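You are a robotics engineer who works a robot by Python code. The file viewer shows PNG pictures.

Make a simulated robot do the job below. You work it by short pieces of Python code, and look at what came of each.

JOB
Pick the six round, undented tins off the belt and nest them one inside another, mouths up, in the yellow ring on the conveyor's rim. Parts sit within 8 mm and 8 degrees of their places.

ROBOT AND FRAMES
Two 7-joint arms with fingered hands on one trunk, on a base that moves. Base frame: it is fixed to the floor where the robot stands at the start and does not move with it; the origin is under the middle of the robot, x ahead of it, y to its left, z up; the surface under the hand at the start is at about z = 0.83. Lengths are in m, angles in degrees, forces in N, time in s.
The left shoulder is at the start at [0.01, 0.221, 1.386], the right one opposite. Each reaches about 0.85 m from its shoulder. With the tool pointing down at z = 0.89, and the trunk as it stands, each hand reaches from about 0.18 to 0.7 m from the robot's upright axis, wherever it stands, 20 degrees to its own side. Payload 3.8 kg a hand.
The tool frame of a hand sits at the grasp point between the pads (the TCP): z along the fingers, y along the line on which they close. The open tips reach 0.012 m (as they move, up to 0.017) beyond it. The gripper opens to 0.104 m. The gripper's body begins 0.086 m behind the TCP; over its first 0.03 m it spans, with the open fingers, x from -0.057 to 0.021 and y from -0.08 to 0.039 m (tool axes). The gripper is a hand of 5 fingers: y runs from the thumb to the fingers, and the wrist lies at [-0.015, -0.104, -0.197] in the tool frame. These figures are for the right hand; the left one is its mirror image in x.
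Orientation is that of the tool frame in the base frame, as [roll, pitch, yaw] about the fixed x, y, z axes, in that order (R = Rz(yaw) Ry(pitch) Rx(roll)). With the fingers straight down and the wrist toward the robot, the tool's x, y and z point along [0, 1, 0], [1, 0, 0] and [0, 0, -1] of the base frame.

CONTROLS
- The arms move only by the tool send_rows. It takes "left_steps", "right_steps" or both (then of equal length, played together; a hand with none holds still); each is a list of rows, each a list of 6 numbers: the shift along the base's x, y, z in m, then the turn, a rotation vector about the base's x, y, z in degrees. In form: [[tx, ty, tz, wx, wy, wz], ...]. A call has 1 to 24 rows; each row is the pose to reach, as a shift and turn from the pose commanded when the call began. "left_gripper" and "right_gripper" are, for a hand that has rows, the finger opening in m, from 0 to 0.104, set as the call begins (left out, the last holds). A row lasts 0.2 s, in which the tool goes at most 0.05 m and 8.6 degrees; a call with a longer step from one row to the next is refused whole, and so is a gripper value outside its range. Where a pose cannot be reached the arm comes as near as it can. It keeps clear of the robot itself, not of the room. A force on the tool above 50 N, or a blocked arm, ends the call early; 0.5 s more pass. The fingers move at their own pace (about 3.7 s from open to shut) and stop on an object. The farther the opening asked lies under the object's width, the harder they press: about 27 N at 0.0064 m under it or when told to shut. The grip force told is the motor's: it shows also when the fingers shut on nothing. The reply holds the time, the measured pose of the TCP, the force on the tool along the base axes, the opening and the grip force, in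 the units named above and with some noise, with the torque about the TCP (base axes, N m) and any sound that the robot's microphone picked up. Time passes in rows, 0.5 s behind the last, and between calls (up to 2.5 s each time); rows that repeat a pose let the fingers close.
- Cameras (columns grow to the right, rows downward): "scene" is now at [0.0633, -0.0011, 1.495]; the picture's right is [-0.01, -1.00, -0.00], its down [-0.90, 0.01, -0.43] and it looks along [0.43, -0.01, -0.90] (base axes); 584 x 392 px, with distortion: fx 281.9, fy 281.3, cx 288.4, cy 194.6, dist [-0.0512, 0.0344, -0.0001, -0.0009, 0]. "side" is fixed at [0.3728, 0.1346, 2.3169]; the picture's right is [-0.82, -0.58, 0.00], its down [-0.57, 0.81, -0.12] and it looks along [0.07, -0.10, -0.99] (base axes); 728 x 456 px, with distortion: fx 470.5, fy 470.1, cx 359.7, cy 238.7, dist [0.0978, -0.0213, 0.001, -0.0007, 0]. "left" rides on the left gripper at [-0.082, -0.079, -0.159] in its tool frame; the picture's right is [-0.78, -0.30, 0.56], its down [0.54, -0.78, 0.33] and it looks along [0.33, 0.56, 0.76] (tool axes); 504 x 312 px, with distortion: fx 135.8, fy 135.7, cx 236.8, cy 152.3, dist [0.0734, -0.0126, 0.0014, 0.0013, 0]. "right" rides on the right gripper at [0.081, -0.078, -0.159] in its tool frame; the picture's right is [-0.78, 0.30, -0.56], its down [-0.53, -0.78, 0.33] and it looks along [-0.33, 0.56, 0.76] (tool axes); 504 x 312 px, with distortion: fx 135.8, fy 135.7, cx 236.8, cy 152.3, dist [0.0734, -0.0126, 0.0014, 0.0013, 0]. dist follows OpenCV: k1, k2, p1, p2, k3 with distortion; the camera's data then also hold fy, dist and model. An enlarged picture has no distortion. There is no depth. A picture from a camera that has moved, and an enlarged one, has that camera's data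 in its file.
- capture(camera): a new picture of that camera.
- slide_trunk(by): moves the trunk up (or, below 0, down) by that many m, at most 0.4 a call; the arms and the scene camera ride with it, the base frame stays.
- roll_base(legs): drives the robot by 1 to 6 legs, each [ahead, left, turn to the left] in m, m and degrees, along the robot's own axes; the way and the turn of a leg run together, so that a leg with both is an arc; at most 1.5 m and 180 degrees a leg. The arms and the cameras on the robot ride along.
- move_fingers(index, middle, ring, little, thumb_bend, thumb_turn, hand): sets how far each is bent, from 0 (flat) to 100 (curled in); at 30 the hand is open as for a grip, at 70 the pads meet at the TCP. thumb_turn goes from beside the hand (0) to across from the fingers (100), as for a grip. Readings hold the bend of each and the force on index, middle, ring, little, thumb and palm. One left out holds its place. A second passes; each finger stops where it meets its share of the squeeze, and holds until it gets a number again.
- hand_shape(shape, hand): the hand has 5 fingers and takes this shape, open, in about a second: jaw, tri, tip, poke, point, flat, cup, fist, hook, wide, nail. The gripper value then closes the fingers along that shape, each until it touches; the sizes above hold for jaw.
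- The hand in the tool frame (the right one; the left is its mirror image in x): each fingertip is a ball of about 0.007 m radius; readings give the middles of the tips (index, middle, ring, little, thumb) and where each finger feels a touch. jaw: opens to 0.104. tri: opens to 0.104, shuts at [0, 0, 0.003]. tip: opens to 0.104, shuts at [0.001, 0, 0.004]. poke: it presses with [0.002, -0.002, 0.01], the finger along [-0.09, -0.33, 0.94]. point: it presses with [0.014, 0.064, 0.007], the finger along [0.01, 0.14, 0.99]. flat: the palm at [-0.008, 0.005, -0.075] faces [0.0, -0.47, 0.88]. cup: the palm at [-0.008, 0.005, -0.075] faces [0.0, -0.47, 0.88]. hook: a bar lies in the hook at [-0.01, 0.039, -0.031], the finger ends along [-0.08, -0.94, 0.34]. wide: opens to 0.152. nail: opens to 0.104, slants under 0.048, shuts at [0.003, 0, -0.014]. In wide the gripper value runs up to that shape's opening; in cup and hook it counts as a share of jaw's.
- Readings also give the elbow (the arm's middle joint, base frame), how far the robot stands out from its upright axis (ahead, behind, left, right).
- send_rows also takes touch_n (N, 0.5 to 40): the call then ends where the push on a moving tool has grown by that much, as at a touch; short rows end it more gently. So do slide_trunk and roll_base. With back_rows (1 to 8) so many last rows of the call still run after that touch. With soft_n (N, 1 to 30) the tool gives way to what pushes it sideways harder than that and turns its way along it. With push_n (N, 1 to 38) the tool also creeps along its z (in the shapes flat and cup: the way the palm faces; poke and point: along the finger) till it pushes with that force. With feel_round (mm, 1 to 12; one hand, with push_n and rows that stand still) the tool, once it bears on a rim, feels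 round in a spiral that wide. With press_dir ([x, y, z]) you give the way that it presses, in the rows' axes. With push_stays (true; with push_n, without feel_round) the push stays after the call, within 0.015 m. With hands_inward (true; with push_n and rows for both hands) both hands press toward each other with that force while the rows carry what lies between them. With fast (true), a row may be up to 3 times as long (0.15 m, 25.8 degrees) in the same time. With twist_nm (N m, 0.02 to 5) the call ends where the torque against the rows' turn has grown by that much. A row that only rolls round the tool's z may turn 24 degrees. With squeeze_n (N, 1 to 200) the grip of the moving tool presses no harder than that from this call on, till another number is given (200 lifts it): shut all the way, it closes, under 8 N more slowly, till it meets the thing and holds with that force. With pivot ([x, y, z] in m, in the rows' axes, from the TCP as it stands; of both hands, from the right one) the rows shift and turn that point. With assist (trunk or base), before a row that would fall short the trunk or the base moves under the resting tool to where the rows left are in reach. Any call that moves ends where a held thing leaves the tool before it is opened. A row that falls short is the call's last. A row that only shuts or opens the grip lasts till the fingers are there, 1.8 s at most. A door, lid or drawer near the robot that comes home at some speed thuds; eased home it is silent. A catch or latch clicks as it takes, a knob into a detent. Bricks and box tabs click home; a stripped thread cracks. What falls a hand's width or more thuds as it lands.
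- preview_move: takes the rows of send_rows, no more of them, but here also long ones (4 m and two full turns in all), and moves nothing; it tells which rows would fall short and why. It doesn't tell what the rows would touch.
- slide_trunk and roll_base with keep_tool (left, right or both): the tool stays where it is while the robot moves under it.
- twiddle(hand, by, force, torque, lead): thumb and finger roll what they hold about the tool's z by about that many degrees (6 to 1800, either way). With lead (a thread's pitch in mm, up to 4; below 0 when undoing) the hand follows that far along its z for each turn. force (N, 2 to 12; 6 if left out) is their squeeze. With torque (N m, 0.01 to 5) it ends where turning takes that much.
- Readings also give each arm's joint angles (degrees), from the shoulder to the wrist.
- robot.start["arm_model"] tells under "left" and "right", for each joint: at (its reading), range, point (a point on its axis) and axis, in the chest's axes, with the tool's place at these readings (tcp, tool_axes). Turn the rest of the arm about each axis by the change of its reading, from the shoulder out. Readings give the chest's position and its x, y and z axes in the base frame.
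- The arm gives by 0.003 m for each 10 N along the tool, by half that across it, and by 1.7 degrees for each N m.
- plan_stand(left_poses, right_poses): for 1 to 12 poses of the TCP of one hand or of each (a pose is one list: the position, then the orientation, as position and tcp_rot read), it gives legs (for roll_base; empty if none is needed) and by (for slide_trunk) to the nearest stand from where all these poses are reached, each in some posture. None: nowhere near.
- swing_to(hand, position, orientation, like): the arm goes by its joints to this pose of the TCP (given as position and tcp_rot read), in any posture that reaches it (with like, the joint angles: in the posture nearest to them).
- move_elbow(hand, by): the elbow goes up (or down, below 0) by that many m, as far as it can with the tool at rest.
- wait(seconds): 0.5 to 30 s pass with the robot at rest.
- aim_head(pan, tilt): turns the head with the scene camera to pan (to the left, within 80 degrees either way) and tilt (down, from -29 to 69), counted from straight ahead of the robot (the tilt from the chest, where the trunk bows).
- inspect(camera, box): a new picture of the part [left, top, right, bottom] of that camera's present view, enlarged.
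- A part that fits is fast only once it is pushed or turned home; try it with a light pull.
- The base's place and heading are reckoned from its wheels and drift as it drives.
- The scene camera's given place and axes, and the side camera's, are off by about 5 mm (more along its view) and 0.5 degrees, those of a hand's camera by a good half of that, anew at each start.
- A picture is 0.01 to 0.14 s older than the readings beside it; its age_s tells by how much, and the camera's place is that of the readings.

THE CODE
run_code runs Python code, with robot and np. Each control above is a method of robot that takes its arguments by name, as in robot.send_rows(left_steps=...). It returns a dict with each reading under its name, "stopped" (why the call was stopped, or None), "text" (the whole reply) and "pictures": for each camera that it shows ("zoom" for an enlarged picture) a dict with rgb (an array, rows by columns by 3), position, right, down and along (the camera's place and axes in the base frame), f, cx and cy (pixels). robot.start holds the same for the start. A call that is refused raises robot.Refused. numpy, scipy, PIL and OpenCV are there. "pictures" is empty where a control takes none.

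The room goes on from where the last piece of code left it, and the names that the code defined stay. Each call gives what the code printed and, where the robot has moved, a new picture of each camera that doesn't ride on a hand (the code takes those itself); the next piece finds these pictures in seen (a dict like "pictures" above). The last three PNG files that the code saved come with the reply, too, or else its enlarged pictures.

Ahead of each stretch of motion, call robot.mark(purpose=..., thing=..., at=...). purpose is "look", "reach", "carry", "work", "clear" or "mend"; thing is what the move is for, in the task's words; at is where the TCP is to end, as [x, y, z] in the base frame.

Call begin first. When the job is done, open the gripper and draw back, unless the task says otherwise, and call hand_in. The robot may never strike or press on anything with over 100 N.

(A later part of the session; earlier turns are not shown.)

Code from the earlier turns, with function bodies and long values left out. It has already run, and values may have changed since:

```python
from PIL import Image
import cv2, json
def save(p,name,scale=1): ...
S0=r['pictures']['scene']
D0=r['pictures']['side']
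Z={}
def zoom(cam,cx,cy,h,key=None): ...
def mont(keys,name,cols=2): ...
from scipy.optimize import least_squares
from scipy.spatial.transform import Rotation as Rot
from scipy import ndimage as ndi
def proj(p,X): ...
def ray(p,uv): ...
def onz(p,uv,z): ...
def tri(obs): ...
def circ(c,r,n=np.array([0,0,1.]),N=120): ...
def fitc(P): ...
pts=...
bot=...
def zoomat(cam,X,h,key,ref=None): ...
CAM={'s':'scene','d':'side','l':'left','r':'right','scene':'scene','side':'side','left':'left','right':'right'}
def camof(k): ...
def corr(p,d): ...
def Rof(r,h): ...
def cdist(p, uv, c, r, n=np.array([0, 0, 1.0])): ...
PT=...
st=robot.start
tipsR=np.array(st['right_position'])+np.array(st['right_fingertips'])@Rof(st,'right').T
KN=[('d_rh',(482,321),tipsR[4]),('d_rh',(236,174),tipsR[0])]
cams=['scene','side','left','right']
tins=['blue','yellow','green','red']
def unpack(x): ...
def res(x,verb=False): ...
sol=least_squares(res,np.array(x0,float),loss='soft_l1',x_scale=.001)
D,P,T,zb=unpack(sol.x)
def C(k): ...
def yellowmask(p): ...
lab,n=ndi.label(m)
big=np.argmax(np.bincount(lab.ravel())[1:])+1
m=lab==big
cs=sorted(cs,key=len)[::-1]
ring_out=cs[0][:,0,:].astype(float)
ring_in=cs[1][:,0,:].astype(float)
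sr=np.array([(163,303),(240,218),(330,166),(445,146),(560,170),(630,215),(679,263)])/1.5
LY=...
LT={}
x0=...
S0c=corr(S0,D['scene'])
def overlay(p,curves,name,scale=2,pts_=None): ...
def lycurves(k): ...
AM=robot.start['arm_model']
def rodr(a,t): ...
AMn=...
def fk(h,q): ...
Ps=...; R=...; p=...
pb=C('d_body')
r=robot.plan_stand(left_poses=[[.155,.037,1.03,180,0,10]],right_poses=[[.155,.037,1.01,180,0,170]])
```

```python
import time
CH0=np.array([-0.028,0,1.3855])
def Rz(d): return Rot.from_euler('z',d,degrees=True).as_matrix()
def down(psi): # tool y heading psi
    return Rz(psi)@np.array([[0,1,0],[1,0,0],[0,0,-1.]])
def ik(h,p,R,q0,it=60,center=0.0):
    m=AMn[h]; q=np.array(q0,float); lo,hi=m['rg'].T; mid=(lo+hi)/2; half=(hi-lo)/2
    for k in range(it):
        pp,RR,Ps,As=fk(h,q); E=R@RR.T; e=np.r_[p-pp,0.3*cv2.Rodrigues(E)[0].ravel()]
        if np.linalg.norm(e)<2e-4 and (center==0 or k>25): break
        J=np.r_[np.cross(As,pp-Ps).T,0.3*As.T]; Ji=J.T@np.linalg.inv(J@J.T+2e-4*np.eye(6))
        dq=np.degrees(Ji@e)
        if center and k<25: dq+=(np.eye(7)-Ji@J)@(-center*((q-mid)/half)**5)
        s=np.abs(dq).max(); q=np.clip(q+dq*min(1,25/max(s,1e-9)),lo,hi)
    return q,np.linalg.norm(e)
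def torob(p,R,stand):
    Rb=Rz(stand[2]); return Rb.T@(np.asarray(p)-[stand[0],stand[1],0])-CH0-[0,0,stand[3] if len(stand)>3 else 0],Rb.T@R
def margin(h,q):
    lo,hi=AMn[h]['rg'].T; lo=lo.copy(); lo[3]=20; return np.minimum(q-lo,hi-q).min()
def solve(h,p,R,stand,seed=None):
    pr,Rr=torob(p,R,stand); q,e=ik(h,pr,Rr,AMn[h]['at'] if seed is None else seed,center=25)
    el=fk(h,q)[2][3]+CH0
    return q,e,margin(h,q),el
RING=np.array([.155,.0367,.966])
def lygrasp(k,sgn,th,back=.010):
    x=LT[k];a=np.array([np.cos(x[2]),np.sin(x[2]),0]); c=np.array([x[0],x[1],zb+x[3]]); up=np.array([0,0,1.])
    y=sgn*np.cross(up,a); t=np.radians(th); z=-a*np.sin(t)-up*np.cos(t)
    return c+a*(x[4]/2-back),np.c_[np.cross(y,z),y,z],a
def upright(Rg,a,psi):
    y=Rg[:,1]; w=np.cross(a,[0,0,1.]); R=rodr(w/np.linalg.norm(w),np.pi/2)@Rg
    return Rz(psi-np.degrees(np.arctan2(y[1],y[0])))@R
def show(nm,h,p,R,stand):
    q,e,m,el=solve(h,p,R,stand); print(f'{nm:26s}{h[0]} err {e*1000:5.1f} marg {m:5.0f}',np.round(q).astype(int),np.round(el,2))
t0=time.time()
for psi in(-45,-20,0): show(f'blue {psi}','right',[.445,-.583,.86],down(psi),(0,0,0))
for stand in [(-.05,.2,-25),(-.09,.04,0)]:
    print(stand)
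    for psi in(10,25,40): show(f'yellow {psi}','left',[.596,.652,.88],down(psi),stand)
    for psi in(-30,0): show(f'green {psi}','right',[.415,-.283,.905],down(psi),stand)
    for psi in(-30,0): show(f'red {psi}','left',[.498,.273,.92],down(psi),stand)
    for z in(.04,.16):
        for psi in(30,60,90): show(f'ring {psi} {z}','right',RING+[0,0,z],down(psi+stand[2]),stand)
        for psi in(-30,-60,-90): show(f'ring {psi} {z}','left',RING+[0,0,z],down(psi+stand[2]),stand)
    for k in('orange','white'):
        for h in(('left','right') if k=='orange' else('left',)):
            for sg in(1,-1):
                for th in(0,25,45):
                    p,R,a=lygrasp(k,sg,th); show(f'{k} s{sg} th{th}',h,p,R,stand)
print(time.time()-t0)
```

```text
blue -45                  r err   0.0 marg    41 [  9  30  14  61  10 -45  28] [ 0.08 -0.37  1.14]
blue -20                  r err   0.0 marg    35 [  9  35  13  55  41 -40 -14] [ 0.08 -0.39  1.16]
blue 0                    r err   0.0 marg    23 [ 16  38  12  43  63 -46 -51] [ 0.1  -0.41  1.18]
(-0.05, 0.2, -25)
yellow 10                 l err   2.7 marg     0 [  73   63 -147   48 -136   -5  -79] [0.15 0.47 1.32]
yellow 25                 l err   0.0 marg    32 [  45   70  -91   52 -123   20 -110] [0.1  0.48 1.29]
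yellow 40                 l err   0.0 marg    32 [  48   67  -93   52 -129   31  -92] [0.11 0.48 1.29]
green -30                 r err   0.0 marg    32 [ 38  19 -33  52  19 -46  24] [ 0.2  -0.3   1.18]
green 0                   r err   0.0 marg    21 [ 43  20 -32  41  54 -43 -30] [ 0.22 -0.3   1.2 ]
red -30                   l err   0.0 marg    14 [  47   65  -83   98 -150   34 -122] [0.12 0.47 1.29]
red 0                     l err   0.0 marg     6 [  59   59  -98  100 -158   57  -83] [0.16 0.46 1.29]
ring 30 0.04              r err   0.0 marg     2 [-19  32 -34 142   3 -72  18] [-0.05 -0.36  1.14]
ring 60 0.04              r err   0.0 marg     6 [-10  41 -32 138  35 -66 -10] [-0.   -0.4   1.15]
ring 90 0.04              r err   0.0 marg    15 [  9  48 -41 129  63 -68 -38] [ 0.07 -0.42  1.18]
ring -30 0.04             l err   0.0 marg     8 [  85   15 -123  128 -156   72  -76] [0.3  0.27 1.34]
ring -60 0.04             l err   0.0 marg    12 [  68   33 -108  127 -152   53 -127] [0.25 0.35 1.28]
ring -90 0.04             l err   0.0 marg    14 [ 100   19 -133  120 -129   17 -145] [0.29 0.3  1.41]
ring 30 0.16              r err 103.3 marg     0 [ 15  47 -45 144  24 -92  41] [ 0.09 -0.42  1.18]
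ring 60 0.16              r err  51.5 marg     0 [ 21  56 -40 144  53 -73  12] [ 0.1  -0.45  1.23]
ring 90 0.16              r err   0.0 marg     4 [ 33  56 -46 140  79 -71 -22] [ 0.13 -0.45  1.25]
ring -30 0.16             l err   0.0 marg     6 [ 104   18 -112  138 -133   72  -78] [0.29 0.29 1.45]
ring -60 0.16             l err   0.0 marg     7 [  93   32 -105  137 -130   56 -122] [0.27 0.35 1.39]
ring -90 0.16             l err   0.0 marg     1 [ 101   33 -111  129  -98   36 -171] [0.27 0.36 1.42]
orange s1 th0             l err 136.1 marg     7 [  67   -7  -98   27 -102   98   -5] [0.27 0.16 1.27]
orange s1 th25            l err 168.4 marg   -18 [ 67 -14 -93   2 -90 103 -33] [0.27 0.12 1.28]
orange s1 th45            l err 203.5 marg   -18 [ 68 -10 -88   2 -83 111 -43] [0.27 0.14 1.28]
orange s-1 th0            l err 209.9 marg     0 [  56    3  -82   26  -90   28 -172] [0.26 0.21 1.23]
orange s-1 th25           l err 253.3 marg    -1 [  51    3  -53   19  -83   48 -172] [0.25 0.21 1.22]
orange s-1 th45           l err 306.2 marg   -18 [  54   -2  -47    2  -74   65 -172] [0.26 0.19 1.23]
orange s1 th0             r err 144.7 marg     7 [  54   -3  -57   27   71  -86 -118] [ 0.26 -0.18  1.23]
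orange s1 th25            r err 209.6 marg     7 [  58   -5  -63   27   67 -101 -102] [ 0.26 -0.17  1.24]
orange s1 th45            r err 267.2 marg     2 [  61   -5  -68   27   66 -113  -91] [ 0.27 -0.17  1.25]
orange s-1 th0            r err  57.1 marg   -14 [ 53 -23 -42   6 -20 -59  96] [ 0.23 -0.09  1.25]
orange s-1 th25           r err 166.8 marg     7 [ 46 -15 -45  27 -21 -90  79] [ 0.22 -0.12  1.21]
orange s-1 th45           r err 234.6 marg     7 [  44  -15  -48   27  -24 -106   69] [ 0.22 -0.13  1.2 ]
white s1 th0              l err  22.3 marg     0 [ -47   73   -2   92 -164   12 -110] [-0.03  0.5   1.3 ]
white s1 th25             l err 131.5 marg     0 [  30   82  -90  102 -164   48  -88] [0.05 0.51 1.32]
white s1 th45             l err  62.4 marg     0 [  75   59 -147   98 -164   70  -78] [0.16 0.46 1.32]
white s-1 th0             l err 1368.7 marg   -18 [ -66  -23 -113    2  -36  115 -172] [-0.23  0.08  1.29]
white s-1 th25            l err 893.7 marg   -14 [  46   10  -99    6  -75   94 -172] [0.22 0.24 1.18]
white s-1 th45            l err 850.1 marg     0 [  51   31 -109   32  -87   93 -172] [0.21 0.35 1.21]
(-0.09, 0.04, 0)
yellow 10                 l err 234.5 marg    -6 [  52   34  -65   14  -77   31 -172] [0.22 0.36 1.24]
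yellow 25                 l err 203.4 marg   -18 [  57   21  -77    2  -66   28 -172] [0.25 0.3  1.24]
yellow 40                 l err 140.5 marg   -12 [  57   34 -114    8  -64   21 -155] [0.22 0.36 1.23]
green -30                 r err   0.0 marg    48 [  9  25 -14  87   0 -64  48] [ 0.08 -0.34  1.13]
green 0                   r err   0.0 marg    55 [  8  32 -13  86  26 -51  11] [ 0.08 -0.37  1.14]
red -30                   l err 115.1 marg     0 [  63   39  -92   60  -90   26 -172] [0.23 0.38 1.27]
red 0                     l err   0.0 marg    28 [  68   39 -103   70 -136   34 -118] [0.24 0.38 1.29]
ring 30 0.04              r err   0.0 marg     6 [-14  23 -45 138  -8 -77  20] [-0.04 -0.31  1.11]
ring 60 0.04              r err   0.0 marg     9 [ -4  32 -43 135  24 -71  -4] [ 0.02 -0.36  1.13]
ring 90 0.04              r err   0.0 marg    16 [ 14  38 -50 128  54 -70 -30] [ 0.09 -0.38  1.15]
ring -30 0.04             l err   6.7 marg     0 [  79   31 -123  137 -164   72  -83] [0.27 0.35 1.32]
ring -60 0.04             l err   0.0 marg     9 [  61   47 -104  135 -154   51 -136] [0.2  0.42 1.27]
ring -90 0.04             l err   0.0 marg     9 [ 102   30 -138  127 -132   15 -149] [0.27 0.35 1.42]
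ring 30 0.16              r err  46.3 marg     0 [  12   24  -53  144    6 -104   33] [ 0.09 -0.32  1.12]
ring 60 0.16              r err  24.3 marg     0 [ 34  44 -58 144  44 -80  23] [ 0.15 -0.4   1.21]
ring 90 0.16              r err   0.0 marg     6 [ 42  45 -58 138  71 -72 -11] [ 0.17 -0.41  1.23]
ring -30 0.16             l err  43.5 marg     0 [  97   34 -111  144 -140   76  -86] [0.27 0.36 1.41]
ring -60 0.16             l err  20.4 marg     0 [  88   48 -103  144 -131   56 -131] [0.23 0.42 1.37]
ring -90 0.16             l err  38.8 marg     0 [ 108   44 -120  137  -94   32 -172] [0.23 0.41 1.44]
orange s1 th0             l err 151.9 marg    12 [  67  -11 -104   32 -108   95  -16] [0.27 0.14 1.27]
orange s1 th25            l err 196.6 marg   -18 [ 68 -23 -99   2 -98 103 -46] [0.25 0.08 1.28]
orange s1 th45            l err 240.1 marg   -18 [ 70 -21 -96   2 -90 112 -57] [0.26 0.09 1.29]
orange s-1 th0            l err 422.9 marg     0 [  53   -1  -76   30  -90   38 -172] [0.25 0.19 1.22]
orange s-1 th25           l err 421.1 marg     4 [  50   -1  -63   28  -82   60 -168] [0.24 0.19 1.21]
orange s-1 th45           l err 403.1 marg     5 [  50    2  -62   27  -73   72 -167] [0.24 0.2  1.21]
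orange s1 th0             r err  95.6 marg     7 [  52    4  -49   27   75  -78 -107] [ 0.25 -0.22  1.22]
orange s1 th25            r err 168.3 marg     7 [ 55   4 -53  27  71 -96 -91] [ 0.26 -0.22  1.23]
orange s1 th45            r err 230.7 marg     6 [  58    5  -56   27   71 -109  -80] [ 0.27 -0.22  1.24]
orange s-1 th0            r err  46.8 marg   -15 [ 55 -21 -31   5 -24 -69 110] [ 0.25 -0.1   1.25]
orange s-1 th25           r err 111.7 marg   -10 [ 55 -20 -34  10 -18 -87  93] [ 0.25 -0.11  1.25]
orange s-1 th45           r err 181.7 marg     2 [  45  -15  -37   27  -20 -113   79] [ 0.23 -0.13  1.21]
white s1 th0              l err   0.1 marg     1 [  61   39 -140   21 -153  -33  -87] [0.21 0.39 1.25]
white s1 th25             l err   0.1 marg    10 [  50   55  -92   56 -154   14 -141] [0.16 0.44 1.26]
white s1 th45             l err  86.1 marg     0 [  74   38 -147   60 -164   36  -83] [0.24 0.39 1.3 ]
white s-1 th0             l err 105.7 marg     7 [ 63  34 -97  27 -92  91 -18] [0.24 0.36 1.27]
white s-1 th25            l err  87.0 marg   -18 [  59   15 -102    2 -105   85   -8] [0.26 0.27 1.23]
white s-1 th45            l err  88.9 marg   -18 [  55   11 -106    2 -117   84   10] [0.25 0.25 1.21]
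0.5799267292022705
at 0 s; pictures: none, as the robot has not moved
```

```python
Z0={}
for h in('left','right'):
    p,R,Ps,As=fk(h,np.zeros(7)); print(h,np.round(As,2).tolist(),np.round(Ps,3).tolist(),np.round(p,3),np.round(R,2).tolist())
    q4=np.linspace(11,144,300); W=np.array([rodr(As[3],np.radians(a))@(Ps[5]-Ps[3])+Ps[3]-Ps[1] for a in q4])
    Z0[h]=dict(p=p,R=R,Ps=Ps,As=np.round(As),q4=q4,d=np.linalg.norm(W,axis=1),w=R.T@(Ps[5]-p))
def eul(Rs,As):
    idx=np.abs(As).argmax(1); sg=As[np.arange(3),idx]; seq=''.join('XYZ'[i] for i in idx)
    e=Rs.as_euler(seq,degrees=True); e2=e+[180,0,180]; e2[:,1]=-e[:,1] if seq[0]==seq[2] else 180-e[:,1]
    w=lambda a:(a+180)%360-180
    return w(e*sg),w(e2*sg)
PH=np.radians(np.arange(0,360,6))
import warnings; warnings.filterwarnings('ignore')
def allik(h,p,R,stand,branch=-1):
    pr,Rr=torob(p,R,stand); z=Z0[h]; W=pr+Rr@z['w']-z['Ps'][1]; d=np.linalg.norm(W)
    if d>z['d'][0]: return None,-9-(d-z['d'][0])*1000
    if d<z['d'][-1]: return None,-(z['d'][-1]-d)*1000
    q4=np.interp(-d,-z['d'],z['q4']); R4=rodr(z['As'][3],np.radians(q4)); W0=R4@(z['Ps'][5]-z['Ps'][3])+z['Ps'][3]-z['Ps'][1]
    ax=np.cross(W0,W); R0=Rot.from_rotvec(ax/np.linalg.norm(ax)*np.arctan2(np.linalg.norm(ax),W0@W))
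    Rs=Rot.from_rotvec(np.outer(PH,W/d))*R0
    Rw=(Rs*Rot.from_matrix(R4)).inv()*Rot.from_matrix(Rr@z['R'].T)
    el=Rs.apply(z['Ps'][3]-z['Ps'][1])+z['Ps'][1]
    Q=np.concatenate([np.c_[a,np.full(len(PH),q4),b] for a in eul(Rs,z['As'][:3]) for b in eul(Rw,z['As'][4:])]); el=np.tile(el,(4,1))
    lo,hi=AMn[h]['rg'].T; lo=lo.copy(); lo[3]=25
    M=np.minimum(Q-lo,hi-Q).min(1)
    M=np.minimum(M,(np.hypot(el[:,0],el[:,1])-.22)*400); M=np.minimum(M,(.06-el[:,2])*400); M=np.minimum(M,(el[:,1]*(1 if h=='left' else -1)-.1)*400)
    if branch: M=np.where(Q[:,5]*branch>0,M,-99)
    M2=M-.01*np.abs(Q[:,[2,4,6]]).sum(1)
    i=M2.argmax(); return Q[i],M[i]
def best(h,opts,stand,branch=-1):
    b=(-1e9,None)
    for nm,poses in opts:
        m=1e9
        for p,R in poses:
            m=min(m,allik(h,p,R,stand,branch)[1])
            if m<b[0]: break
        if m>b[0]: b=(round(m),nm)
    return b
def opt_up(p,dz,psis): return [(ps,[(np.array(p),down(ps)),(np.array(p)+[0,0,dz],down(ps))]) for ps in psis]
def opt_ly(k,sg,th):
    p,R,a=lygrasp(k,sg,th); return [((sg,th),[(p,R)])],[(ps,[(RING+[0,0,z],upright(R,a,ps)) for z in(.11,.225)]) for ps in range(-180,180,20)]
t0=time.time(); out=[]
for x in(-.14,-.11,-.08,-.05,-.02):
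  for y in(.12,.16,.2,.24,.28):
    for hd in(-40,-30,-20,-10):
      for tz in(0,-.08):
        s=(x,y,hd,tz)
        r=[best('left',opt_up([.596,.652,.885],.05,[15,25,35]),s),best('right',opt_up([.415,-.283,.905],.05,[-35,-25,-15]),s)]
        if min(a[0] for a in r)<0: continue
        r+=[best('right',opt_up(RING+[0,0,.04],.115,range(-20,100,15)),s),best('left',opt_up(RING+[0,0,.05],.14,range(-130,-20,15)),s)]
        out.append((min(a[0] for a in r),s,r))
out.sort(key=lambda a:-a[0])
for o in out[:10]: print(o)
for o in [o for o in out if o[1][3]==0][:6]: print(o)
print(time.time()-t0)
```

```text
left [[0.0, -1.0, 0.0], [1.0, 0.0, 0.0], [-0.0, 0.0, 1.0], [0.0, -1.0, 0.0], [-0.0, 0.0, 1.0], [0.0, -1.0, 0.0], [-0.0, 0.0, 1.0]] [[0.04, 0.152, 0.0], [0.04, 0.221, 0.0], [0.04, 0.221, -0.087], [0.069, 0.221, -0.292], [0.04, 0.221, -0.397], [0.04, 0.221, -0.62], [0.04, 0.221, -0.675]] [ 0.005  0.206 -0.84 ] [[-0.0, 0.8, -0.6], [1.0, 0.0, -0.0], [-0.0, -0.6, -0.8]]
right [[0.0, -1.0, 0.0], [-1.0, -0.0, -0.0], [0.0, -0.0, -1.0], [0.0, -1.0, 0.0], [0.0, -0.0, -1.0], [0.0, -1.0, 0.0], [0.0, -0.0, -1.0]] [[0.04, -0.152, 0.0], [0.04, -0.221, 0.0], [0.04, -0.221, -0.087], [0.069, -0.221, -0.292], [0.04, -0.221, -0.397], [0.04, -0.221, -0.62], [0.04, -0.221, -0.675]] [ 0.005 -0.206 -0.84 ] [[-0.0, 0.8, -0.6], [1.0, -0.0, -0.0], [-0.0, -0.6, -0.8]]
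(19, (-0.11, 0.24, -20, -0.08), [(23, 25), (19, -35), (21, 85), (38, -130)])
(19, (-0.08, 0.2, -30, -0.08), [(39, 35), (23, -35), (21, 85), (19, -130)])
(18, (-0.08, 0.28, -20, -0.08), [(40, 25), (22, -35), (18, 85), (37, -115)])
(17, (-0.05, 0.24, -30, -0.08), [(52, 15), (27, -35), (17, 85), (24, -130)])
(16, (-0.11, 0.16, -30, -0.08), [(18, 35), (16, -25), (26, 85), (17, -130)])
(15, (-0.08, 0.24, -20, -0.08), [(36, 25), (32, -35), (15, 85), (35, -130)])
(15, (-0.05, 0.2, -30, 0), [(33, 35), (18, -35), (16, 85), (15, -130)])
(14, (-0.11, 0.2, -20, -0.08), [(14, 25), (29, -35), (19, 85), (32, -130)])
(14, (-0.05, 0.2, -30, -0.08), [(49, 35), (35, -35), (14, 85), (16, -130)])
(14, (-0.05, 0.28, -30, -0.08), [(51, 15), (14, -35), (20, 85), (32, -130)])
(15, (-0.05, 0.2, -30, 0), [(33, 35), (18, -35), (16, 85), (15, -130)])
(13, (-0.08, 0.24, -20, 0), [(16, 25), (13, -35), (16, 85), (35, -130)])
(13, (-0.05, 0.28, -20, 0), [(35, 25), (16, -35), (13, 85), (36, -130)])
(12, (-0.02, 0.24, -30, 0), [(48, 35), (21, -35), (12, 85), (20, -130)])
(10, (-0.08, 0.16, -30, 0), [(10, 35), (10, -25), (21, 85), (12, -130)])
(10, (-0.05, 0.24, -20, 0), [(30, 25), (27, -35), (10, 85), (31, -130)])
1.4575510025024414
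at 0 s; pictures: none, as the robot has not moved
```

```python
t0=time.time()
for h,sg in(('left',-1),('right',1),('right',-1),('left',1)):
  for th in(20,35):
    g,pl=opt_ly('orange',sg,th); out=[]
    for x in(-.09,-.05,-.02,0):
      for y in np.arange(-.2,.45,.05):
        for hd in(-40,-30,-20,-10,0,10,20,30):
          if x>-.001*abs(hd): continue
          s=(x,round(y,2),hd,0)
          r=[best(h,g,s)]
          if r[0][0]<0: continue
          r+=[best(h,pl,s)]
          gw,pw=opt_ly('white',1,25)
          out.append((min(a[0] for a in r),s,r,best('left',gw,s),best('left',pw,s) if r[1][0]>0 else None))
    out.sort(key=lambda a:-a[0]); print(h,sg,th,len(out))
    for o in out[:6]: print('  ',o)
print(time.time()-t0)
gw,pw=opt_ly('white',1,25)
for s in[(-.08,.2,-30,0),(-.08,.2,-20,0),(-.05,.16,-20,0),(-.08,.1,0,0),(-.1,.1,-10,0),(-.05,0,0,0)]:
    print(s,best('left',gw,s),best('left',pw,s),best('left',gw,s,1),best('left',pw,s,1),best('left',opt_ly('orange',-1,30)[1],s),best('right',opt_ly('orange',1,30)[1],s))
```

```text
left -1 20 43
   (15, (-0.09, np.float64(-0.2), -40, 0), [(17, (-1, 20)), (15, 140)], (-77, (1, 25)), (12, -100))
   (14, (-0.05, np.float64(-0.2), -40, 0), [(34, (-1, 20)), (14, 160)], (-63, (1, 25)), (11, -100))
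   (13, (-0.09, np.float64(-0.15), -40, 0), [(23, (-1, 20)), (13, 140)], (-38, (1, 25)), (18, -100))
   (13, (-0.09, np.float64(0.05), -40, 0), [(21, (-1, 20)), (13, 140)], (37, (1, 25)), (26, -120))
   (13, (-0.05, np.float64(-0.2), -30, 0), [(25, (-1, 20)), (13, 160)], (-55, (1, 25)), (16, -100))
   (12, (-0.05, np.float64(0.05), -30, 0), [(23, (-1, 20)), (12, 140)], (37, (1, 25)), (27, -120))
left -1 35 6
   (8, (-0.05, np.float64(0.05), -40, 0), [(12, (-1, 35)), (8, 120)], (32, (1, 25)), (24, -140))
   (5, (-0.05, np.float64(-0.0), -40, 0), [(16, (-1, 35)), (5, 60)], (36, (1, 25)), (20, -140))
   (3, (-0.05, np.float64(-0.05), -40, 0), [(17, (-1, 35)), (3, 60)], (36, (1, 25)), (16, -160))
   (3, (-0.05, np.float64(0.1), -40, 0), [(3, (-1, 35)), (11, 120)], (29, (1, 25)), (26, -120))
   (1, (-0.05, np.float64(-0.15), -40, 0), [(9, (-1, 35)), (1, 140)], (-24, (1, 25)), (10, -100))
   (1, (-0.05, np.float64(-0.1), -40, 0), [(15, (-1, 35)), (1, 100)], (17, (1, 25)), (10, -140))
right 1 20 0
right 1 35 0
right -1 20 54
   (23, (-0.05, np.float64(0.1), 30, 0), [(30, (-1, 20)), (23, 120)], (5, (1, 25)), (36, -60))
   (23, (-0.02, np.float64(0.1), 20, 0), [(25, (-1, 20)), (23, 120)], (37, (1, 25)), (36, -80))
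   (21, (-0.02, np.float64(0.15), 20, 0), [(29, (-1, 20)), (21, 120)], (44, (1, 25)), (32, -60))
   (21, (-0.02, np.float64(0.2), 10, 0), [(22, (-1, 20)), (21, 100)], (57, (1, 25)), (30, -60))
   (20, (-0.09, np.float64(0.15), 30, 0), [(20, (-1, 20)), (23, 100)], (-17, (1, 25)), (36, -40))
   (20, (-0.05, np.float64(0.05), 30, 0), [(20, (-1, 20)), (25, 120)], (-19, (1, 25)), (41, -60))
right -1 35 11
   (15, (-0.02, np.float64(0.3), 20, 0), [(17, (-1, 35)), (15, 80)], (47, (1, 25)), (24, -40))
   (14, (-0.05, np.float64(0.3), 30, 0), [(19, (-1, 35)), (14, 100)], (29, (1, 25)), (19, -20))
   (14, (-0.02, np.float64(0.35), 20, 0), [(17, (-1, 35)), (14, 80)], (42, (1, 25)), (16, -20))
   (12, (-0.02, np.float64(0.4), 20, 0), [(13, (-1, 35)), (12, 0)], (35, (1, 25)), (3, -20))
   (11, (-0.05, np.float64(0.2), 30, 0), [(14, (-1, 35)), (11, 140)], (24, (1, 25)), (32, -40))
   (11, (-0.05, np.float64(0.25), 30, 0), [(18, (-1, 35)), (11, 100)], (28, (1, 25)), (24, -40))
left 1 20 3
   (12, (-0.05, np.float64(-0.2), -40, 0), [(21, (1, 20)), (12, -120)], (-63, (1, 25)), (11, -100))
   (12, (-0.05, np.float64(-0.15), -40, 0), [(16, (1, 20)), (12, -100)], (-24, (1, 25)), (10, -100))
   (7, (-0.05, np.float64(-0.1), -40, 0), [(7, (1, 20)), (13, -140)], (17, (1, 25)), (10, -140))
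left 1 35 0
2.6763358116149902
(-0.08, 0.2, -30, 0) (47, (1, 25)) (40, -100) (-10, (1, 25)) (25, -120) (24, 160) (23, 140)
(-0.08, 0.2, -20, 0) (51, (1, 25)) (37, -100) (-15, (1, 25)) (26, -120) (25, 160) (15, 140)
(-0.05, 0.16, -20, 0) (49, (1, 25)) (38, -100) (-7, (1, 25)) (24, -120) (22, 160) (18, 160)
(-0.08, 0.1, 0, 0) (43, (1, 25)) (39, -80) (2, (1, 25)) (26, -100) (23, -180) (17, -180)
(-0.1, 0.1, -10, 0) (47, (1, 25)) (36, -80) (2, (1, 25)) (25, -100) (19, -180) (18, 160)
(-0.05, 0, 0, 0) (34, (1, 25)) (28, -80) (24, (1, 25)) (24, -100) (12, -180) (16, -160)
at 0 s; pictures: none, as the robot has not moved
```

```python
def tab(h,ps,psis,s): return {psi:int(min(allik(h,np.array(p),down(psi),s)[1] for p in ps)) for psi in psis}
for s in[(-.05,.2,-30,0),(-.07,.21,-25,0),(-.08,.23,-22,0),(-.06,.23,-27,0)]:
    print(s,'ring in robot',np.round(Rz(s[2]).T@(RING-[s[0],s[1],0]),3))
    print(' yellow',tab('left',[[.596,.652,.885]],range(-20,50,10),s))
    print(' green',tab('right',[[.415,-.283,.905]],range(-40,30,10),s))
    print(' red',tab('left',[[.498,.273,.92]],range(-90,10,15),s))
    print(' ringR',tab('right',[RING+[0,0,.04],RING+[0,0,.155]],range(30,120,10),s))
    print(' ringL yellow',tab('left',[RING+[0,0,.055],RING+[0,0,.125]],range(-140,-50,10),s))
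    print(' ringL red',tab('left',[RING+[0,0,.09],RING+[0,0,.19]],range(-140,-50,10),s))
S1=(-.07,.21,-25,0)
def as0(p,R,s): Rb=Rz(s[2]); return Rb.T@(np.asarray(p)-[s[0],s[1],0]),Rb.T@R
for pw in([.56,.63,1.02],[.5,.55,1.08],[.45,.45,1.1]):
    p,R=as0(pw,down(15),S1); q,m=allik('left',p,R,(0,0,0)); print(np.round(p,3),np.round(q),m)
    q0=AMn['left']['at']; p0=fk('left',q0)[0]+CH0
    for t in np.linspace(0,1,9):
        a=fk('left',q0+(q-q0)*t); x=a[0]+CH0; u=(p-p0)/np.linalg.norm(p-p0); print('   ',np.round(x,2),round(np.linalg.norm(np.cross(x-p0,u)),2),np.round(a[2][3]+CH0,2))
for z in(0,.3,.5,.7): print(z,np.round(onz(C('s_ll'),[(160,185),(370,190),(300,222)],z),2).tolist(),np.round(onz(C('d_br'),[(357,228),(380,228),(620,95)],z),2).tolist())
```

```text
(-0.05, 0.2, -30, 0) ring in robot [ 0.259 -0.039  0.966]
 yellow {-20: 3, -10: 16, 0: 23, 10: 28, 20: 31, 30: 33, 40: 33}
 green {-40: 17, -30: 17, -20: 14, -10: 9, 0: -1, 10: -17, 20: -31}
 red {-90: 53, -75: 57, -60: 51, -45: 46, -30: 42, -15: 40, 0: 40}
 ringR {30: -15, 40: -1, 50: 2, 60: 6, 70: 10, 80: 14, 90: 17, 100: 21, 110: 24}
 ringL yellow {-140: 22, -130: 18, -120: 14, -110: 11, -100: 8, -90: 6, -80: 4, -70: 4, -60: 4}
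 ringL red {-140: 19, -130: 15, -120: 11, -110: 8, -100: 5, -90: 3, -80: 1, -70: 1, -60: 1}
(-0.07, 0.21, -25, 0) ring in robot [ 0.277 -0.062  0.966]
 yellow {-20: -18, -10: -1, 0: 11, 10: 17, 20: 21, 30: 22, 40: 21}
 green {-40: 15, -30: 15, -20: 12, -10: 7, 0: -7, 10: -20, 20: -34}
 red {-90: 42, -75: 50, -60: 58, -45: 55, -30: 51, -15: 49, 0: 49}
 ringR {30: -13, 40: 0, 50: 3, 60: 7, 70: 10, 80: 14, 90: 18, 100: 22, 110: 25}
 ringL yellow {-140: 30, -130: 26, -120: 22, -110: 18, -100: 15, -90: 12, -80: 11, -70: 10, -60: 10}
 ringL red {-140: 27, -130: 23, -120: 19, -110: 15, -100: 12, -90: 10, -80: 8, -70: 7, -60: 7}
(-0.08, 0.23, -22, 0) ring in robot [ 0.29  -0.091  0.966]
 yellow {-20: -22, -10: -9, 0: 6, 10: 13, 20: 16, 30: 17, 40: 15}
 green {-40: 11, -30: 10, -20: 7, -10: -1, 0: -15, 10: -27, 20: -41}
 red {-90: 33, -75: 43, -60: 51, -45: 57, -30: 57, -15: 55, 0: 55}
 ringR {30: -11, 40: 0, 50: 4, 60: 7, 70: 11, 80: 15, 90: 19, 100: 22, 110: 25}
 ringL yellow {-140: 37, -130: 33, -120: 29, -110: 25, -100: 22, -90: 19, -80: 17, -70: 16, -60: 16}
 ringL red {-140: 35, -130: 30, -120: 26, -110: 22, -100: 19, -90: 16, -80: 14, -70: 13, -60: 13}
(-0.06, 0.23, -27, 0) ring in robot [ 0.279 -0.075  0.966]
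 yellow {-20: 7, -10: 17, 0: 24, 10: 28, 20: 31, 30: 32, 40: 31}
 green {-40: 9, -30: 9, -20: 5, -10: -5, 0: -17, 10: -29, 20: -44}
 red {-90: 47, -75: 55, -60: 56, -45: 51, -30: 48, -15: 46, 0: 46}
 ringR {30: -11, 40: 0, 50: 4, 60: 7, 70: 11, 80: 15, 90: 19, 100: 22, 110: 25}
 ringL yellow {-140: 31, -130: 27, -120: 23, -110: 19, -100: 16, -90: 14, -80: 12, -70: 12, -60: 12}
 ringL red {-140: 28, -130: 24, -120: 20, -110: 17, -100: 14, -90: 11, -80: 9, -70: 9, -60: 9}
[0.393 0.647 1.02 ] [-11.  50.  26.  84.  37. -61.  22.] 54.495364104506294
    [ 0.51 -0.06  1.26] 0.0 [0.29 0.26 1.45]
    [ 0.46 -0.16  1.29] 0.06 [0.3  0.29 1.39]
    [ 0.49 -0.16  1.38] 0.09 [0.29 0.31 1.33]
    [ 0.58 -0.06  1.45] 0.19 [0.26 0.34 1.27]
    [0.68 0.13 1.42] 0.28 [0.21 0.36 1.23]
    [0.7  0.34 1.3 ] 0.3 [0.16 0.39 1.2 ]
    [0.63 0.51 1.17] 0.23 [0.11 0.41 1.18]
    [0.52 0.61 1.06] 0.12 [0.05 0.43 1.19]
    [0.39 0.65 1.02] 0.0 [0.   0.45 1.21]
[0.373 0.549 1.08 ] [-11.  35.  34. 111.  24. -82.  23.] 32.55420673539891
    [ 0.51 -0.06  1.26] 0.0 [0.29 0.26 1.45]
    [ 0.43 -0.19  1.3 ] 0.1 [0.3  0.28 1.39]
    [ 0.43 -0.2   1.44] 0.17 [0.29 0.29 1.33]
    [ 0.51 -0.1   1.54] 0.26 [0.27 0.31 1.27]
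    [0.61 0.09 1.53] 0.32 [0.23 0.33 1.22]
    [0.65 0.28 1.42] 0.32 [0.18 0.35 1.18]
    [0.61 0.43 1.27] 0.25 [0.12 0.37 1.15]
    [0.5  0.52 1.14] 0.13 [0.05 0.38 1.15]
    [0.37 0.55 1.08] 0.0 [-0.01  0.4   1.15]
[0.37  0.437 1.1  ] [  2.   5.  30. 128.  -3. -96.  10.] 15.606103572534408
    [ 0.51 -0.06  1.26] 0.0 [0.29 0.26 1.45]
    [ 0.4  -0.22  1.31] 0.15 [0.3  0.26 1.4 ]
    [ 0.34 -0.26  1.47] 0.27 [0.3  0.25 1.34]
    [ 0.38 -0.17  1.62] 0.36 [0.28 0.25 1.28]
    [0.48 0.01 1.67] 0.41 [0.26 0.25 1.23]
    [0.57 0.2  1.57] 0.39 [0.22 0.26 1.18]
    [0.58 0.34 1.4 ] 0.3 [0.17 0.26 1.14]
    [0.5  0.42 1.22] 0.16 [0.11 0.26 1.11]
    [0.37 0.44 1.1 ] 0.0 [0.05 0.26 1.1 ]
0 [[0.18, 1.19, 0.0], [0.17, 0.86, 0.0], [0.13, 0.96, 0.0]] [[-0.15, -1.0, 0.0], [-0.18, -1.03, 0.0], [-0.43, -1.54, 0.0]]
0.3 [[0.16, 0.95, 0.3], [0.15, 0.69, 0.3], [0.11, 0.77, 0.3]] [[-0.08, -0.85, 0.3], [-0.11, -0.88, 0.3], [-0.33, -1.32, 0.3]]
0.5 [[0.14, 0.79, 0.5], [0.13, 0.57, 0.5], [0.1, 0.64, 0.5]] [[-0.03, -0.75, 0.5], [-0.06, -0.78, 0.5], [-0.26, -1.18, 0.5]]
0.7 [[0.13, 0.63, 0.7], [0.12, 0.46, 0.7], [0.1, 0.51, 0.7]] [[0.01, -0.66, 0.7], [-0.01, -0.68, 0.7], [-0.19, -1.03, 0.7]]
at 0 s; pictures: none, as the robot has not moved
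```

```python
from scipy.spatial.transform import Slerp
LAST=robot.start
def upd(r):
    global LAST
    if 'left_position' in r: LAST=r
    return r
def pose(h): return np.array(LAST[h+'_position']),Rof(LAST,h)
def path(p0,R0,wps,n=None,vmax=.042,wmax=7.8,smooth=.12):
    Ps=[p0]+[np.asarray(w[0],float) for w in wps]; Rs=Rot.from_matrix([R0]+[w[1] for w in wps])
    L=[max(np.linalg.norm(Ps[i+1]-Ps[i])/vmax,np.degrees((Rs[i+1]*Rs[i].inv()).magnitude())/wmax,1e-3) for i in range(len(wps))]
    s=np.r_[0,np.cumsum(L)]; tot=s[-1]; u=np.linspace(0,tot,401)
    X=np.c_[np.array([np.interp(u,s,[p[i] for p in Ps]) for i in range(3)]).T-p0,(Slerp(s,Rs)(u)*Rs[0].inv()).as_rotvec(degrees=True)]
    for i in range(1,401):
        v=X[i,3:]; nv=np.linalg.norm(v)
        if nv>1 and np.linalg.norm(v-X[i-1,3:])>90: X[i,3:]=v*(nv-360)/nv
    k=int(400*smooth)
    if k and len(wps)>1:
        E=np.r_[2*X[0]-X[k:0:-1],X,2*X[-1]-X[-2:-k-2:-1]]; w=np.hanning(2*k+1); w/=w.sum()
        X=np.array([np.convolve(E[:,i],w,'valid') for i in range(6)]).T
    if n is None: n=min(24,max(3,int(np.ceil(tot+2.5))))
    v=np.minimum(1,np.minimum(np.arange(n)+.6,n-np.arange(n)-.5)/min(2.6,max(.6,n-tot))); t=np.cumsum(v)/v.sum()*tot
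    return np.array([np.interp(t,u,X[:,i]) for i in range(6)]).T
def rows(h,wps,**k): return path(*pose(h),wps,**k)
def rep(r,hs=('left','right')):
    print('t',r['time'],'stopped',r['stopped'],'base',r['robot x, y, heading'],'chest',r['chest position'],[l for l in r['text'].split('\n') if not l.startswith(('left_','right_','time','trunk tr','robot x','stands','chest','head pan'))])
    for h in hs: print(h,{k:r[h+'_'+k] for k in('position','tcp_rot','wrist_force','grip_width','gripper_force','finger forces','bend','fingertips','joint angles','elbow')})
def send(L=None,R=None,**k):
    if L is not None: k['left_steps']=np.asarray(L).tolist()
    if R is not None: k['right_steps']=np.asarray(R).tolist()
    r=upd(robot.send_rows(**k)); rep(r,[h for h,a in(('left',L),('right',R)) if a is not None]); return r
def prev(h,poses):
    p0,R0=pose(h); rw=[list(np.asarray(p)-p0)+list(Rot.from_matrix(R@R0.T).as_rotvec(degrees=True)) for p,R in poses]
    return robot.preview_move(**{h+'_steps':np.array(rw).tolist()})['text']
S1=(-.07,.215,-24,0)
seq=[([.445,-.583,.94],down(-10)),([.445,-.583,.865],down(-10)),([.445,-.583,1.0],down(-10)),([.38,-.3,1.07],down(45)),as0(RING+[0,0,.09],down(75),S1),as0(RING+[0,0,.03],down(75),S1),as0(RING+[0,0,.1],down(75),S1),as0([.3,-.15,1.07],down(20),S1),as0([.415,-.283,.96],down(-25),S1),as0([.415,-.283,.9],down(-25),S1),as0([.4,-.27,1.06],down(-25),S1),as0([.3,-.15,1.12],down(20),S1),as0(RING+[0,0,.155],down(75),S1)]
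print(prev('right',seq))
robot.mark(purpose='reach',thing='blue tin',at=[.445,-.581,.868])
r=upd(robot.hand_shape(shape='wide',hand='right')); rep(r,['right'])
r=send(R=rows('right',[([.445,-.581,.925],down(-10))]),right_gripper=.138)
print(r['pictures'].keys())
zoomat('right',[.445,-.583,.87],55,'r_b1'); t=T['blue']
overlay(C('r_b1'),[circ([t[0],t[1],t[3]],t[2]),circ([t[0],t[1],zb],t[2])],'a.png')
```

```text
every row is in reach
right fingertips at the last pose, as now bent (base frame): [[0.264, -0.016, 1.118], [0.281, -0.012, 1.117], [0.298, -0.009, 1.121], [0.313, -0.009, 1.14], [0.289, -0.13, 1.119]]
t 0.9 stopped None base [-0.0025, -0.0002, 0.0] chest [-0.0305, -0.0001, 1.3855] []
right {'position': [0.337, -0.5189, 1.1806], 'tcp_rot': [180.0, 0.0, 90.0], 'wrist_force': [-0.2, 0.1, -0.9], 'grip_width': 0.1491, 'gripper_force': 0.3, 'finger forces': [0.0, 0.0, 0.2, 0.1, 0.1, 0.0], 'bend': [15.0, 17.0, 16.0, 3.0, 0.0, 100.0], 'fingertips': [[0.006, 0.0815, -0.0126], [-0.0105, 0.081, -0.012], [-0.0282, 0.0807, -0.0139], [-0.044, 0.0745, -0.0343], [-0.0004, -0.083, -0.0138]], 'joint angles': [-18.3, 45.8, 50.7, 114.8, 63.6, -88.9, -10.9], 'elbow': [-0.0319, -0.4471, 1.2055]}
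t 3.4 stopped None base [-0.0025, -0.0002, 0.0] chest [-0.0305, -0.0, 1.3855] ["right joints allow a turn about the tool's z of: [120.0, -40.0]"]
right {'position': [0.4461, -0.5823, 0.9253], 'tcp_rot': [-180.0, 0.3, 80.1], 'wrist_force': [0.0, 0.0, -0.6], 'grip_width': 0.1374, 'gripper_force': 0.1, 'finger forces': [0.0, 0.0, 0.1, 0.0, 0.0, 0.1], 'bend': [20.0, 21.0, 18.0, 9.0, 0.0, 100.0], 'fingertips': [[0.0058, 0.0753, -0.0079], [-0.012, 0.0765, -0.007], [-0.0276, 0.0767, -0.0118], [-0.044, 0.0721, -0.0318], [-0.0003, -0.0774, -0.0086]], 'joint angles': [5.8, 39.5, 16.2, 65.3, 49.0, -50.9, -22.9], 'elbow': [0.062, -0.4135, 1.1704]}
dict_keys([])
at 4 s; pictures: scene, side, a.png
```

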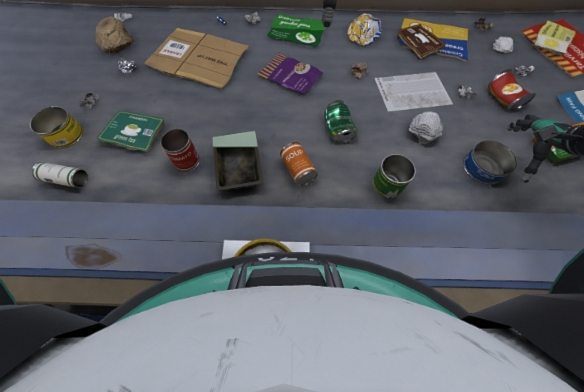

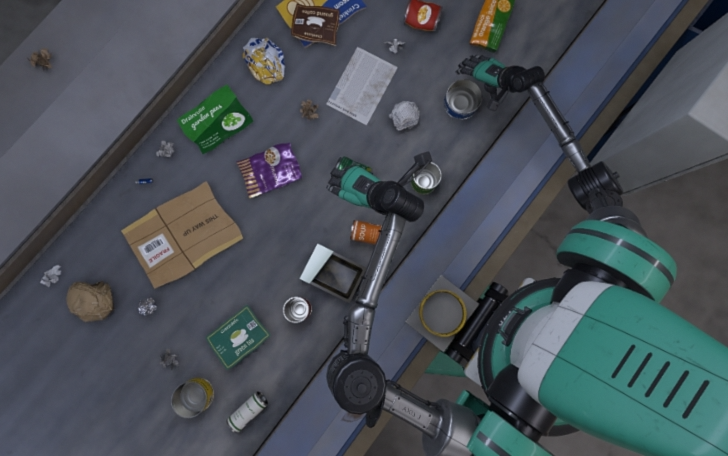

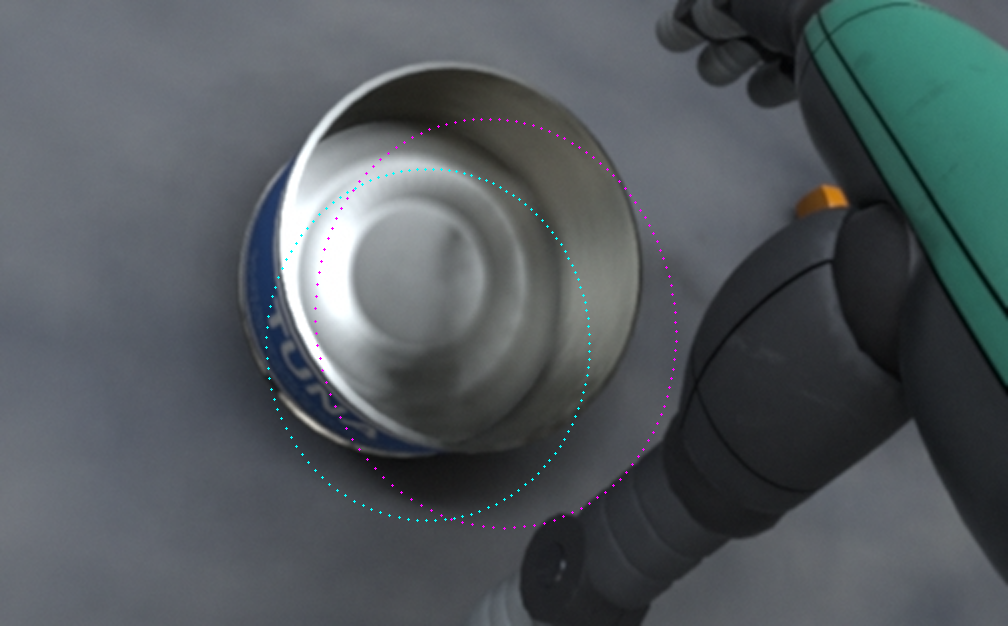

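```python
print(np.round(path(np.array(st['right_position']),Rof(st,'right'),[([.445,-.581,.925],down(-10))]),3))
print(LAST['text'])
def tipsW(h): p,R=pose(h); return p+np.array(LAST[h+'_fingertips'])@R.T
zoom('scene',510,155,42,'s_b2'); zoom('side',475,90,45,'d_b2'); zoomat('right',[.46,-.56,.87],55,'r_b2')
u=np.array([(445,61),(642,265),(470,453),(278,245),(330,110),(570,118),(345,395)])/2
for z in(.875,.8827,.89): print(z,np.round(fitc(onz(C('r_b1'),u,z)),4))
print(np.round(fitc(onz(C('r_b1'),np.array([(237,290),(280,405),(400,459),(270,185)])/2,zb)),4))
c=fitc(onz(C('r_b1'),u,.8827))
for k,n in(('s_b2','a'),('d_b2','b'),('r_b2','c')): overlay(C(k),[circ([c[0],c[1],.8827],c[2]),tipsW('right')],n+'.png',1.7)
```

```text
[[ 3.000e-03 -2.000e-03 -8.000e-03  0.000e+00  0.000e+00 -3.050e-01]
 [ 1.200e-02 -7.000e-03 -2.900e-02  0.000e+00  0.000e+00 -1.117e+00]
 [ 2.600e-02 -1.500e-02 -6.200e-02  0.000e+00  0.000e+00 -2.437e+00]
 [ 4.100e-02 -2.300e-02 -9.600e-02  0.000e+00  0.000e+00 -3.756e+00]
 [ 5.500e-02 -3.200e-02 -1.300e-01  0.000e+00  0.000e+00 -5.076e+00]
 [ 6.900e-02 -4.000e-02 -1.630e-01  0.000e+00  0.000e+00 -6.396e+00]
 [ 8.300e-02 -4.800e-02 -1.970e-01  0.000e+00  0.000e+00 -7.716e+00]
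 [ 9.700e-02 -5.600e-02 -2.300e-01  0.000e+00  0.000e+00 -8.985e+00]
 [ 1.050e-01 -6.100e-02 -2.490e-01  0.000e+00  0.000e+00 -9.746e+00]
 [ 1.080e-01 -6.200e-02 -2.560e-01  0.000e+00  0.000e+00 -1.000e+01]]
time: 3.4
left_position: [0.5101, -0.0642, 1.2623]
left_tcp_rot: [180.0, 0.0, 90.0]
left_wrist_force: [-1.1, -0.3, -0.4]
left_torque: [0.03, 0.03, 0.03]
left_grip_width: 0.1039
left_gripper_force: 0.1
left_shape: jaw
left_bend: [30.0, 30.0, 30.0, 30.0, 30.0, 97.0]
left_finger forces: [0.0, 0.1, 0.0, 0.1, 0.1, 0.0]
left_fingertips: [[-0.0063, 0.0586, 0.0032], [0.0102, 0.0583, 0.0033], [0.028, 0.0593, 0.0001], [0.0433, 0.0578, -0.0184], [0.0002, -0.0588, 0.0024]]
left_joint angles: [103.5, 13.6, -93.2, 89.0, -112.9, 81.2, -102.2]
left_elbow: [0.2924, 0.2628, 1.4499]
right_position: [0.4461, -0.5823, 0.9253]
right_tcp_rot: [-180.0, 0.3, 80.1]
right_wrist_force: [0.0, 0.0, -0.6]
right_torque: [-0.02, 0.04, 0.01]
right_grip_width: 0.1374
right_gripper_force: 0.1
right_shape: wide
right_bend: [20.0, 21.0, 18.0, 9.0, 0.0, 100.0]
right_finger forces: [0.0, 0.0, 0.1, 0.0, 0.0, 0.1]
right_fingertips: [[0.0058, 0.0753, -0.0079], [-0.012, 0.0765, -0.007], [-0.0276, 0.0767, -0.0118], [-0.044, 0.0721, -0.0318], [-0.0003, -0.0774, -0.0086]]
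right_joint angles: [5.8, 39.5, 16.2, 65.3, 49.0, -50.9, -22.9]
right_elbow: [0.062, -0.4135, 1.1704]
right joints allow a turn about the tool's z of: [120.0, -40.0]
trunk travel left (down, up): [-0.456, 0.0]
robot x, y, heading: [-0.0025, -0.0002, 0.0]
stands out: [0.586, 0.324, 0.321, 0.648]
chest position: [-0.0305, -0.0, 1.3855]
chest axes: [[1.0, 0.0, -0.0002], [0.0, 1.0, 0.0001], [0.0002, -0.0001, 1.0]]
head pan, tilt: [-0.8, 64.4]
0.875 [ 0.4614 -0.5713  0.057   0.0007]
0.8827 [ 0.4584 -0.5682  0.0549  0.0007]
0.89 [ 0.4555 -0.5653  0.0529  0.0007]
[ 4.576e-01 -5.686e-01  5.480e-02  2.000e-04]
at 4 s; pictures: a.png, b.png, c.png
```

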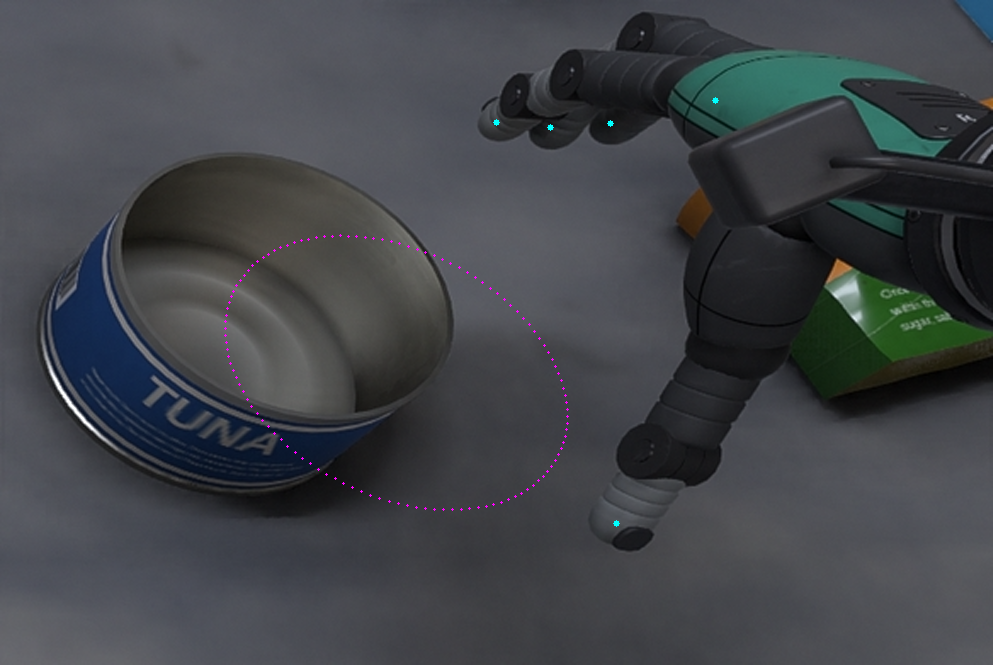

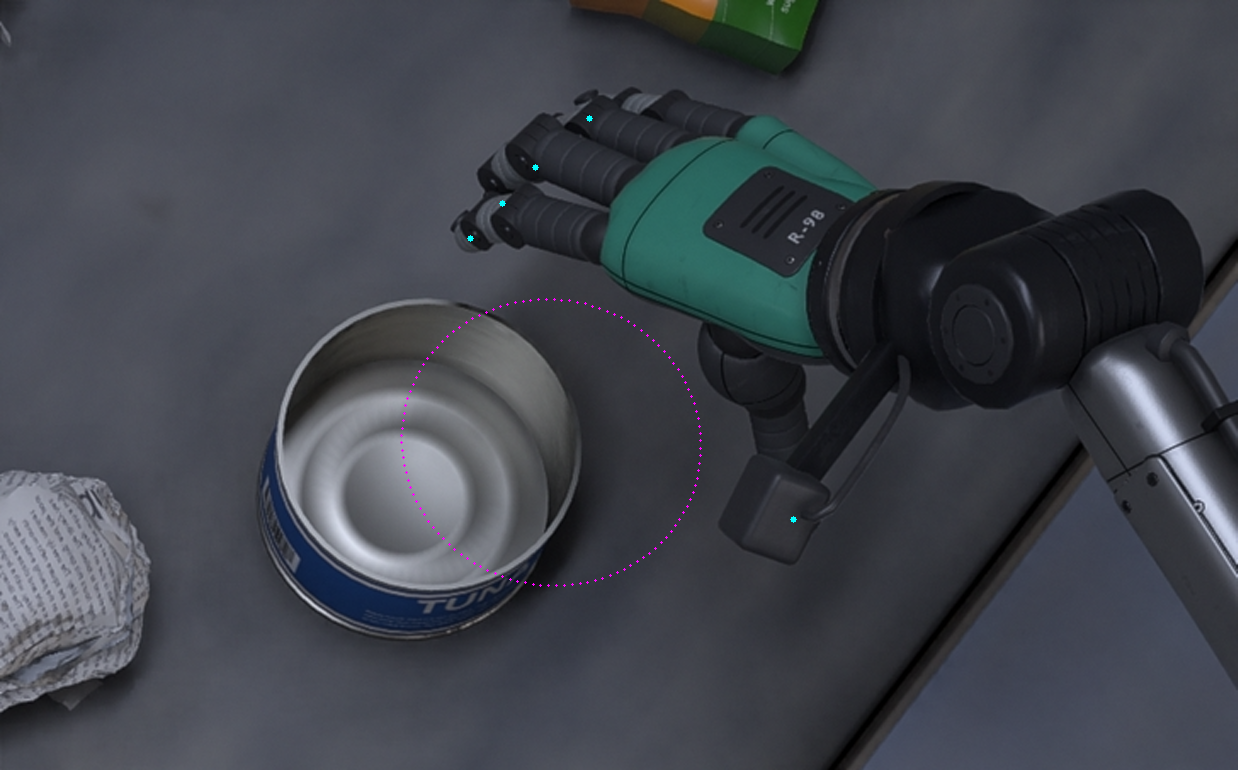

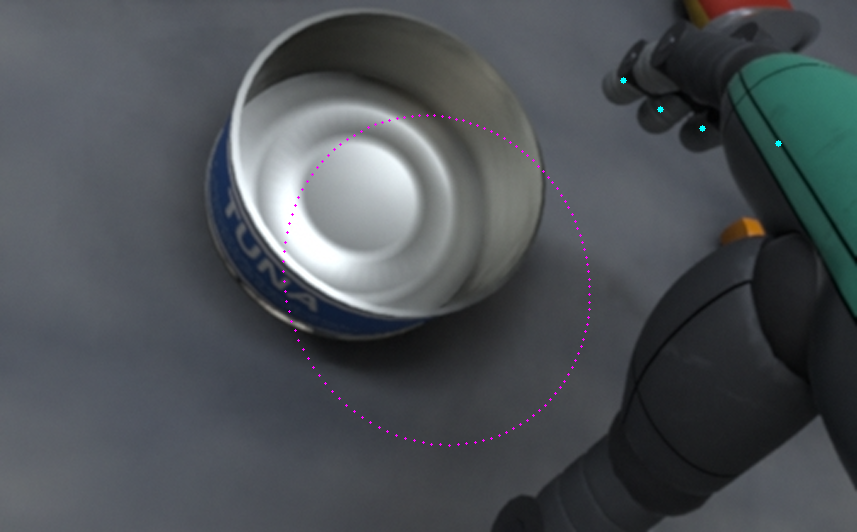

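```python
def fitrim(obs,x0,r=None,z=None,verb=True):
    def un(x): return [x[0],x[1],x[2] if z is None else z],(x[3] if r is None else r)
    f=lambda x:np.concatenate([cdist(p,u,*un(x)) for p,u in obs]+[(x-x0)*.01])
    x0=np.array(x0,float); s=least_squares(f,x0,loss='soft_l1',x_scale=.001); c,rr=un(s.x)
    if verb: print(np.round(c,4),round(rr,4),'res',np.round(s.fun[:-4],1) if len(s.fun)<40 else np.round(np.median(np.abs(s.fun[:-4])),2))
    return np.array(c),rr
obs=[(C('s_b2'),np.array([(230,152),(454,320),(340,423),(112,240)])/1.7),(C('d_b2'),np.array([(425,298),(582,452),(425,594),(276,440)])/1.7),(C('r_b2'),np.array([(365,8),(546,180),(420,317),(228,140)])/1.7)]
cb,rb=fitrim(obs,[.48,-.54,.883,.056])
for o in obs: fitrim([o],[.48,-.54,.883,.056],z=.8827)
zoom('scene',510,155,42,'s_b3'); overlay(C('s_b3'),[circ(cb,rb)],'a.png',1.7)
r=robot.capture(camera='side'); a=r['pictures']['side']['rgb'].astype(float); b=D0['rgb'].astype(float)
save({'rgb':np.clip(np.abs(a-b)*3,0,255)},'b.png',1.5)
```

```text
[ 0.4932 -0.5416  0.8819] 0.0566 res [ 1.   0.5 -1.  -0.5  0.4 -1.8  0.2  0.4 -4.6 -1.6  2.2  0.5]
[ 0.4934 -0.5414  0.8827] 0.0565 res [ 0.1 -0.1  0.1 -0.1]
[ 0.4938 -0.5409  0.8827] 0.0564 res [ 0.5 -0.4  0.5 -0.5]
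[ 0.4904 -0.5413  0.8827] 0.0555 res [-0.4  0.4 -0.3  0.3]
at 4 s; pictures: a.png, b.png
```

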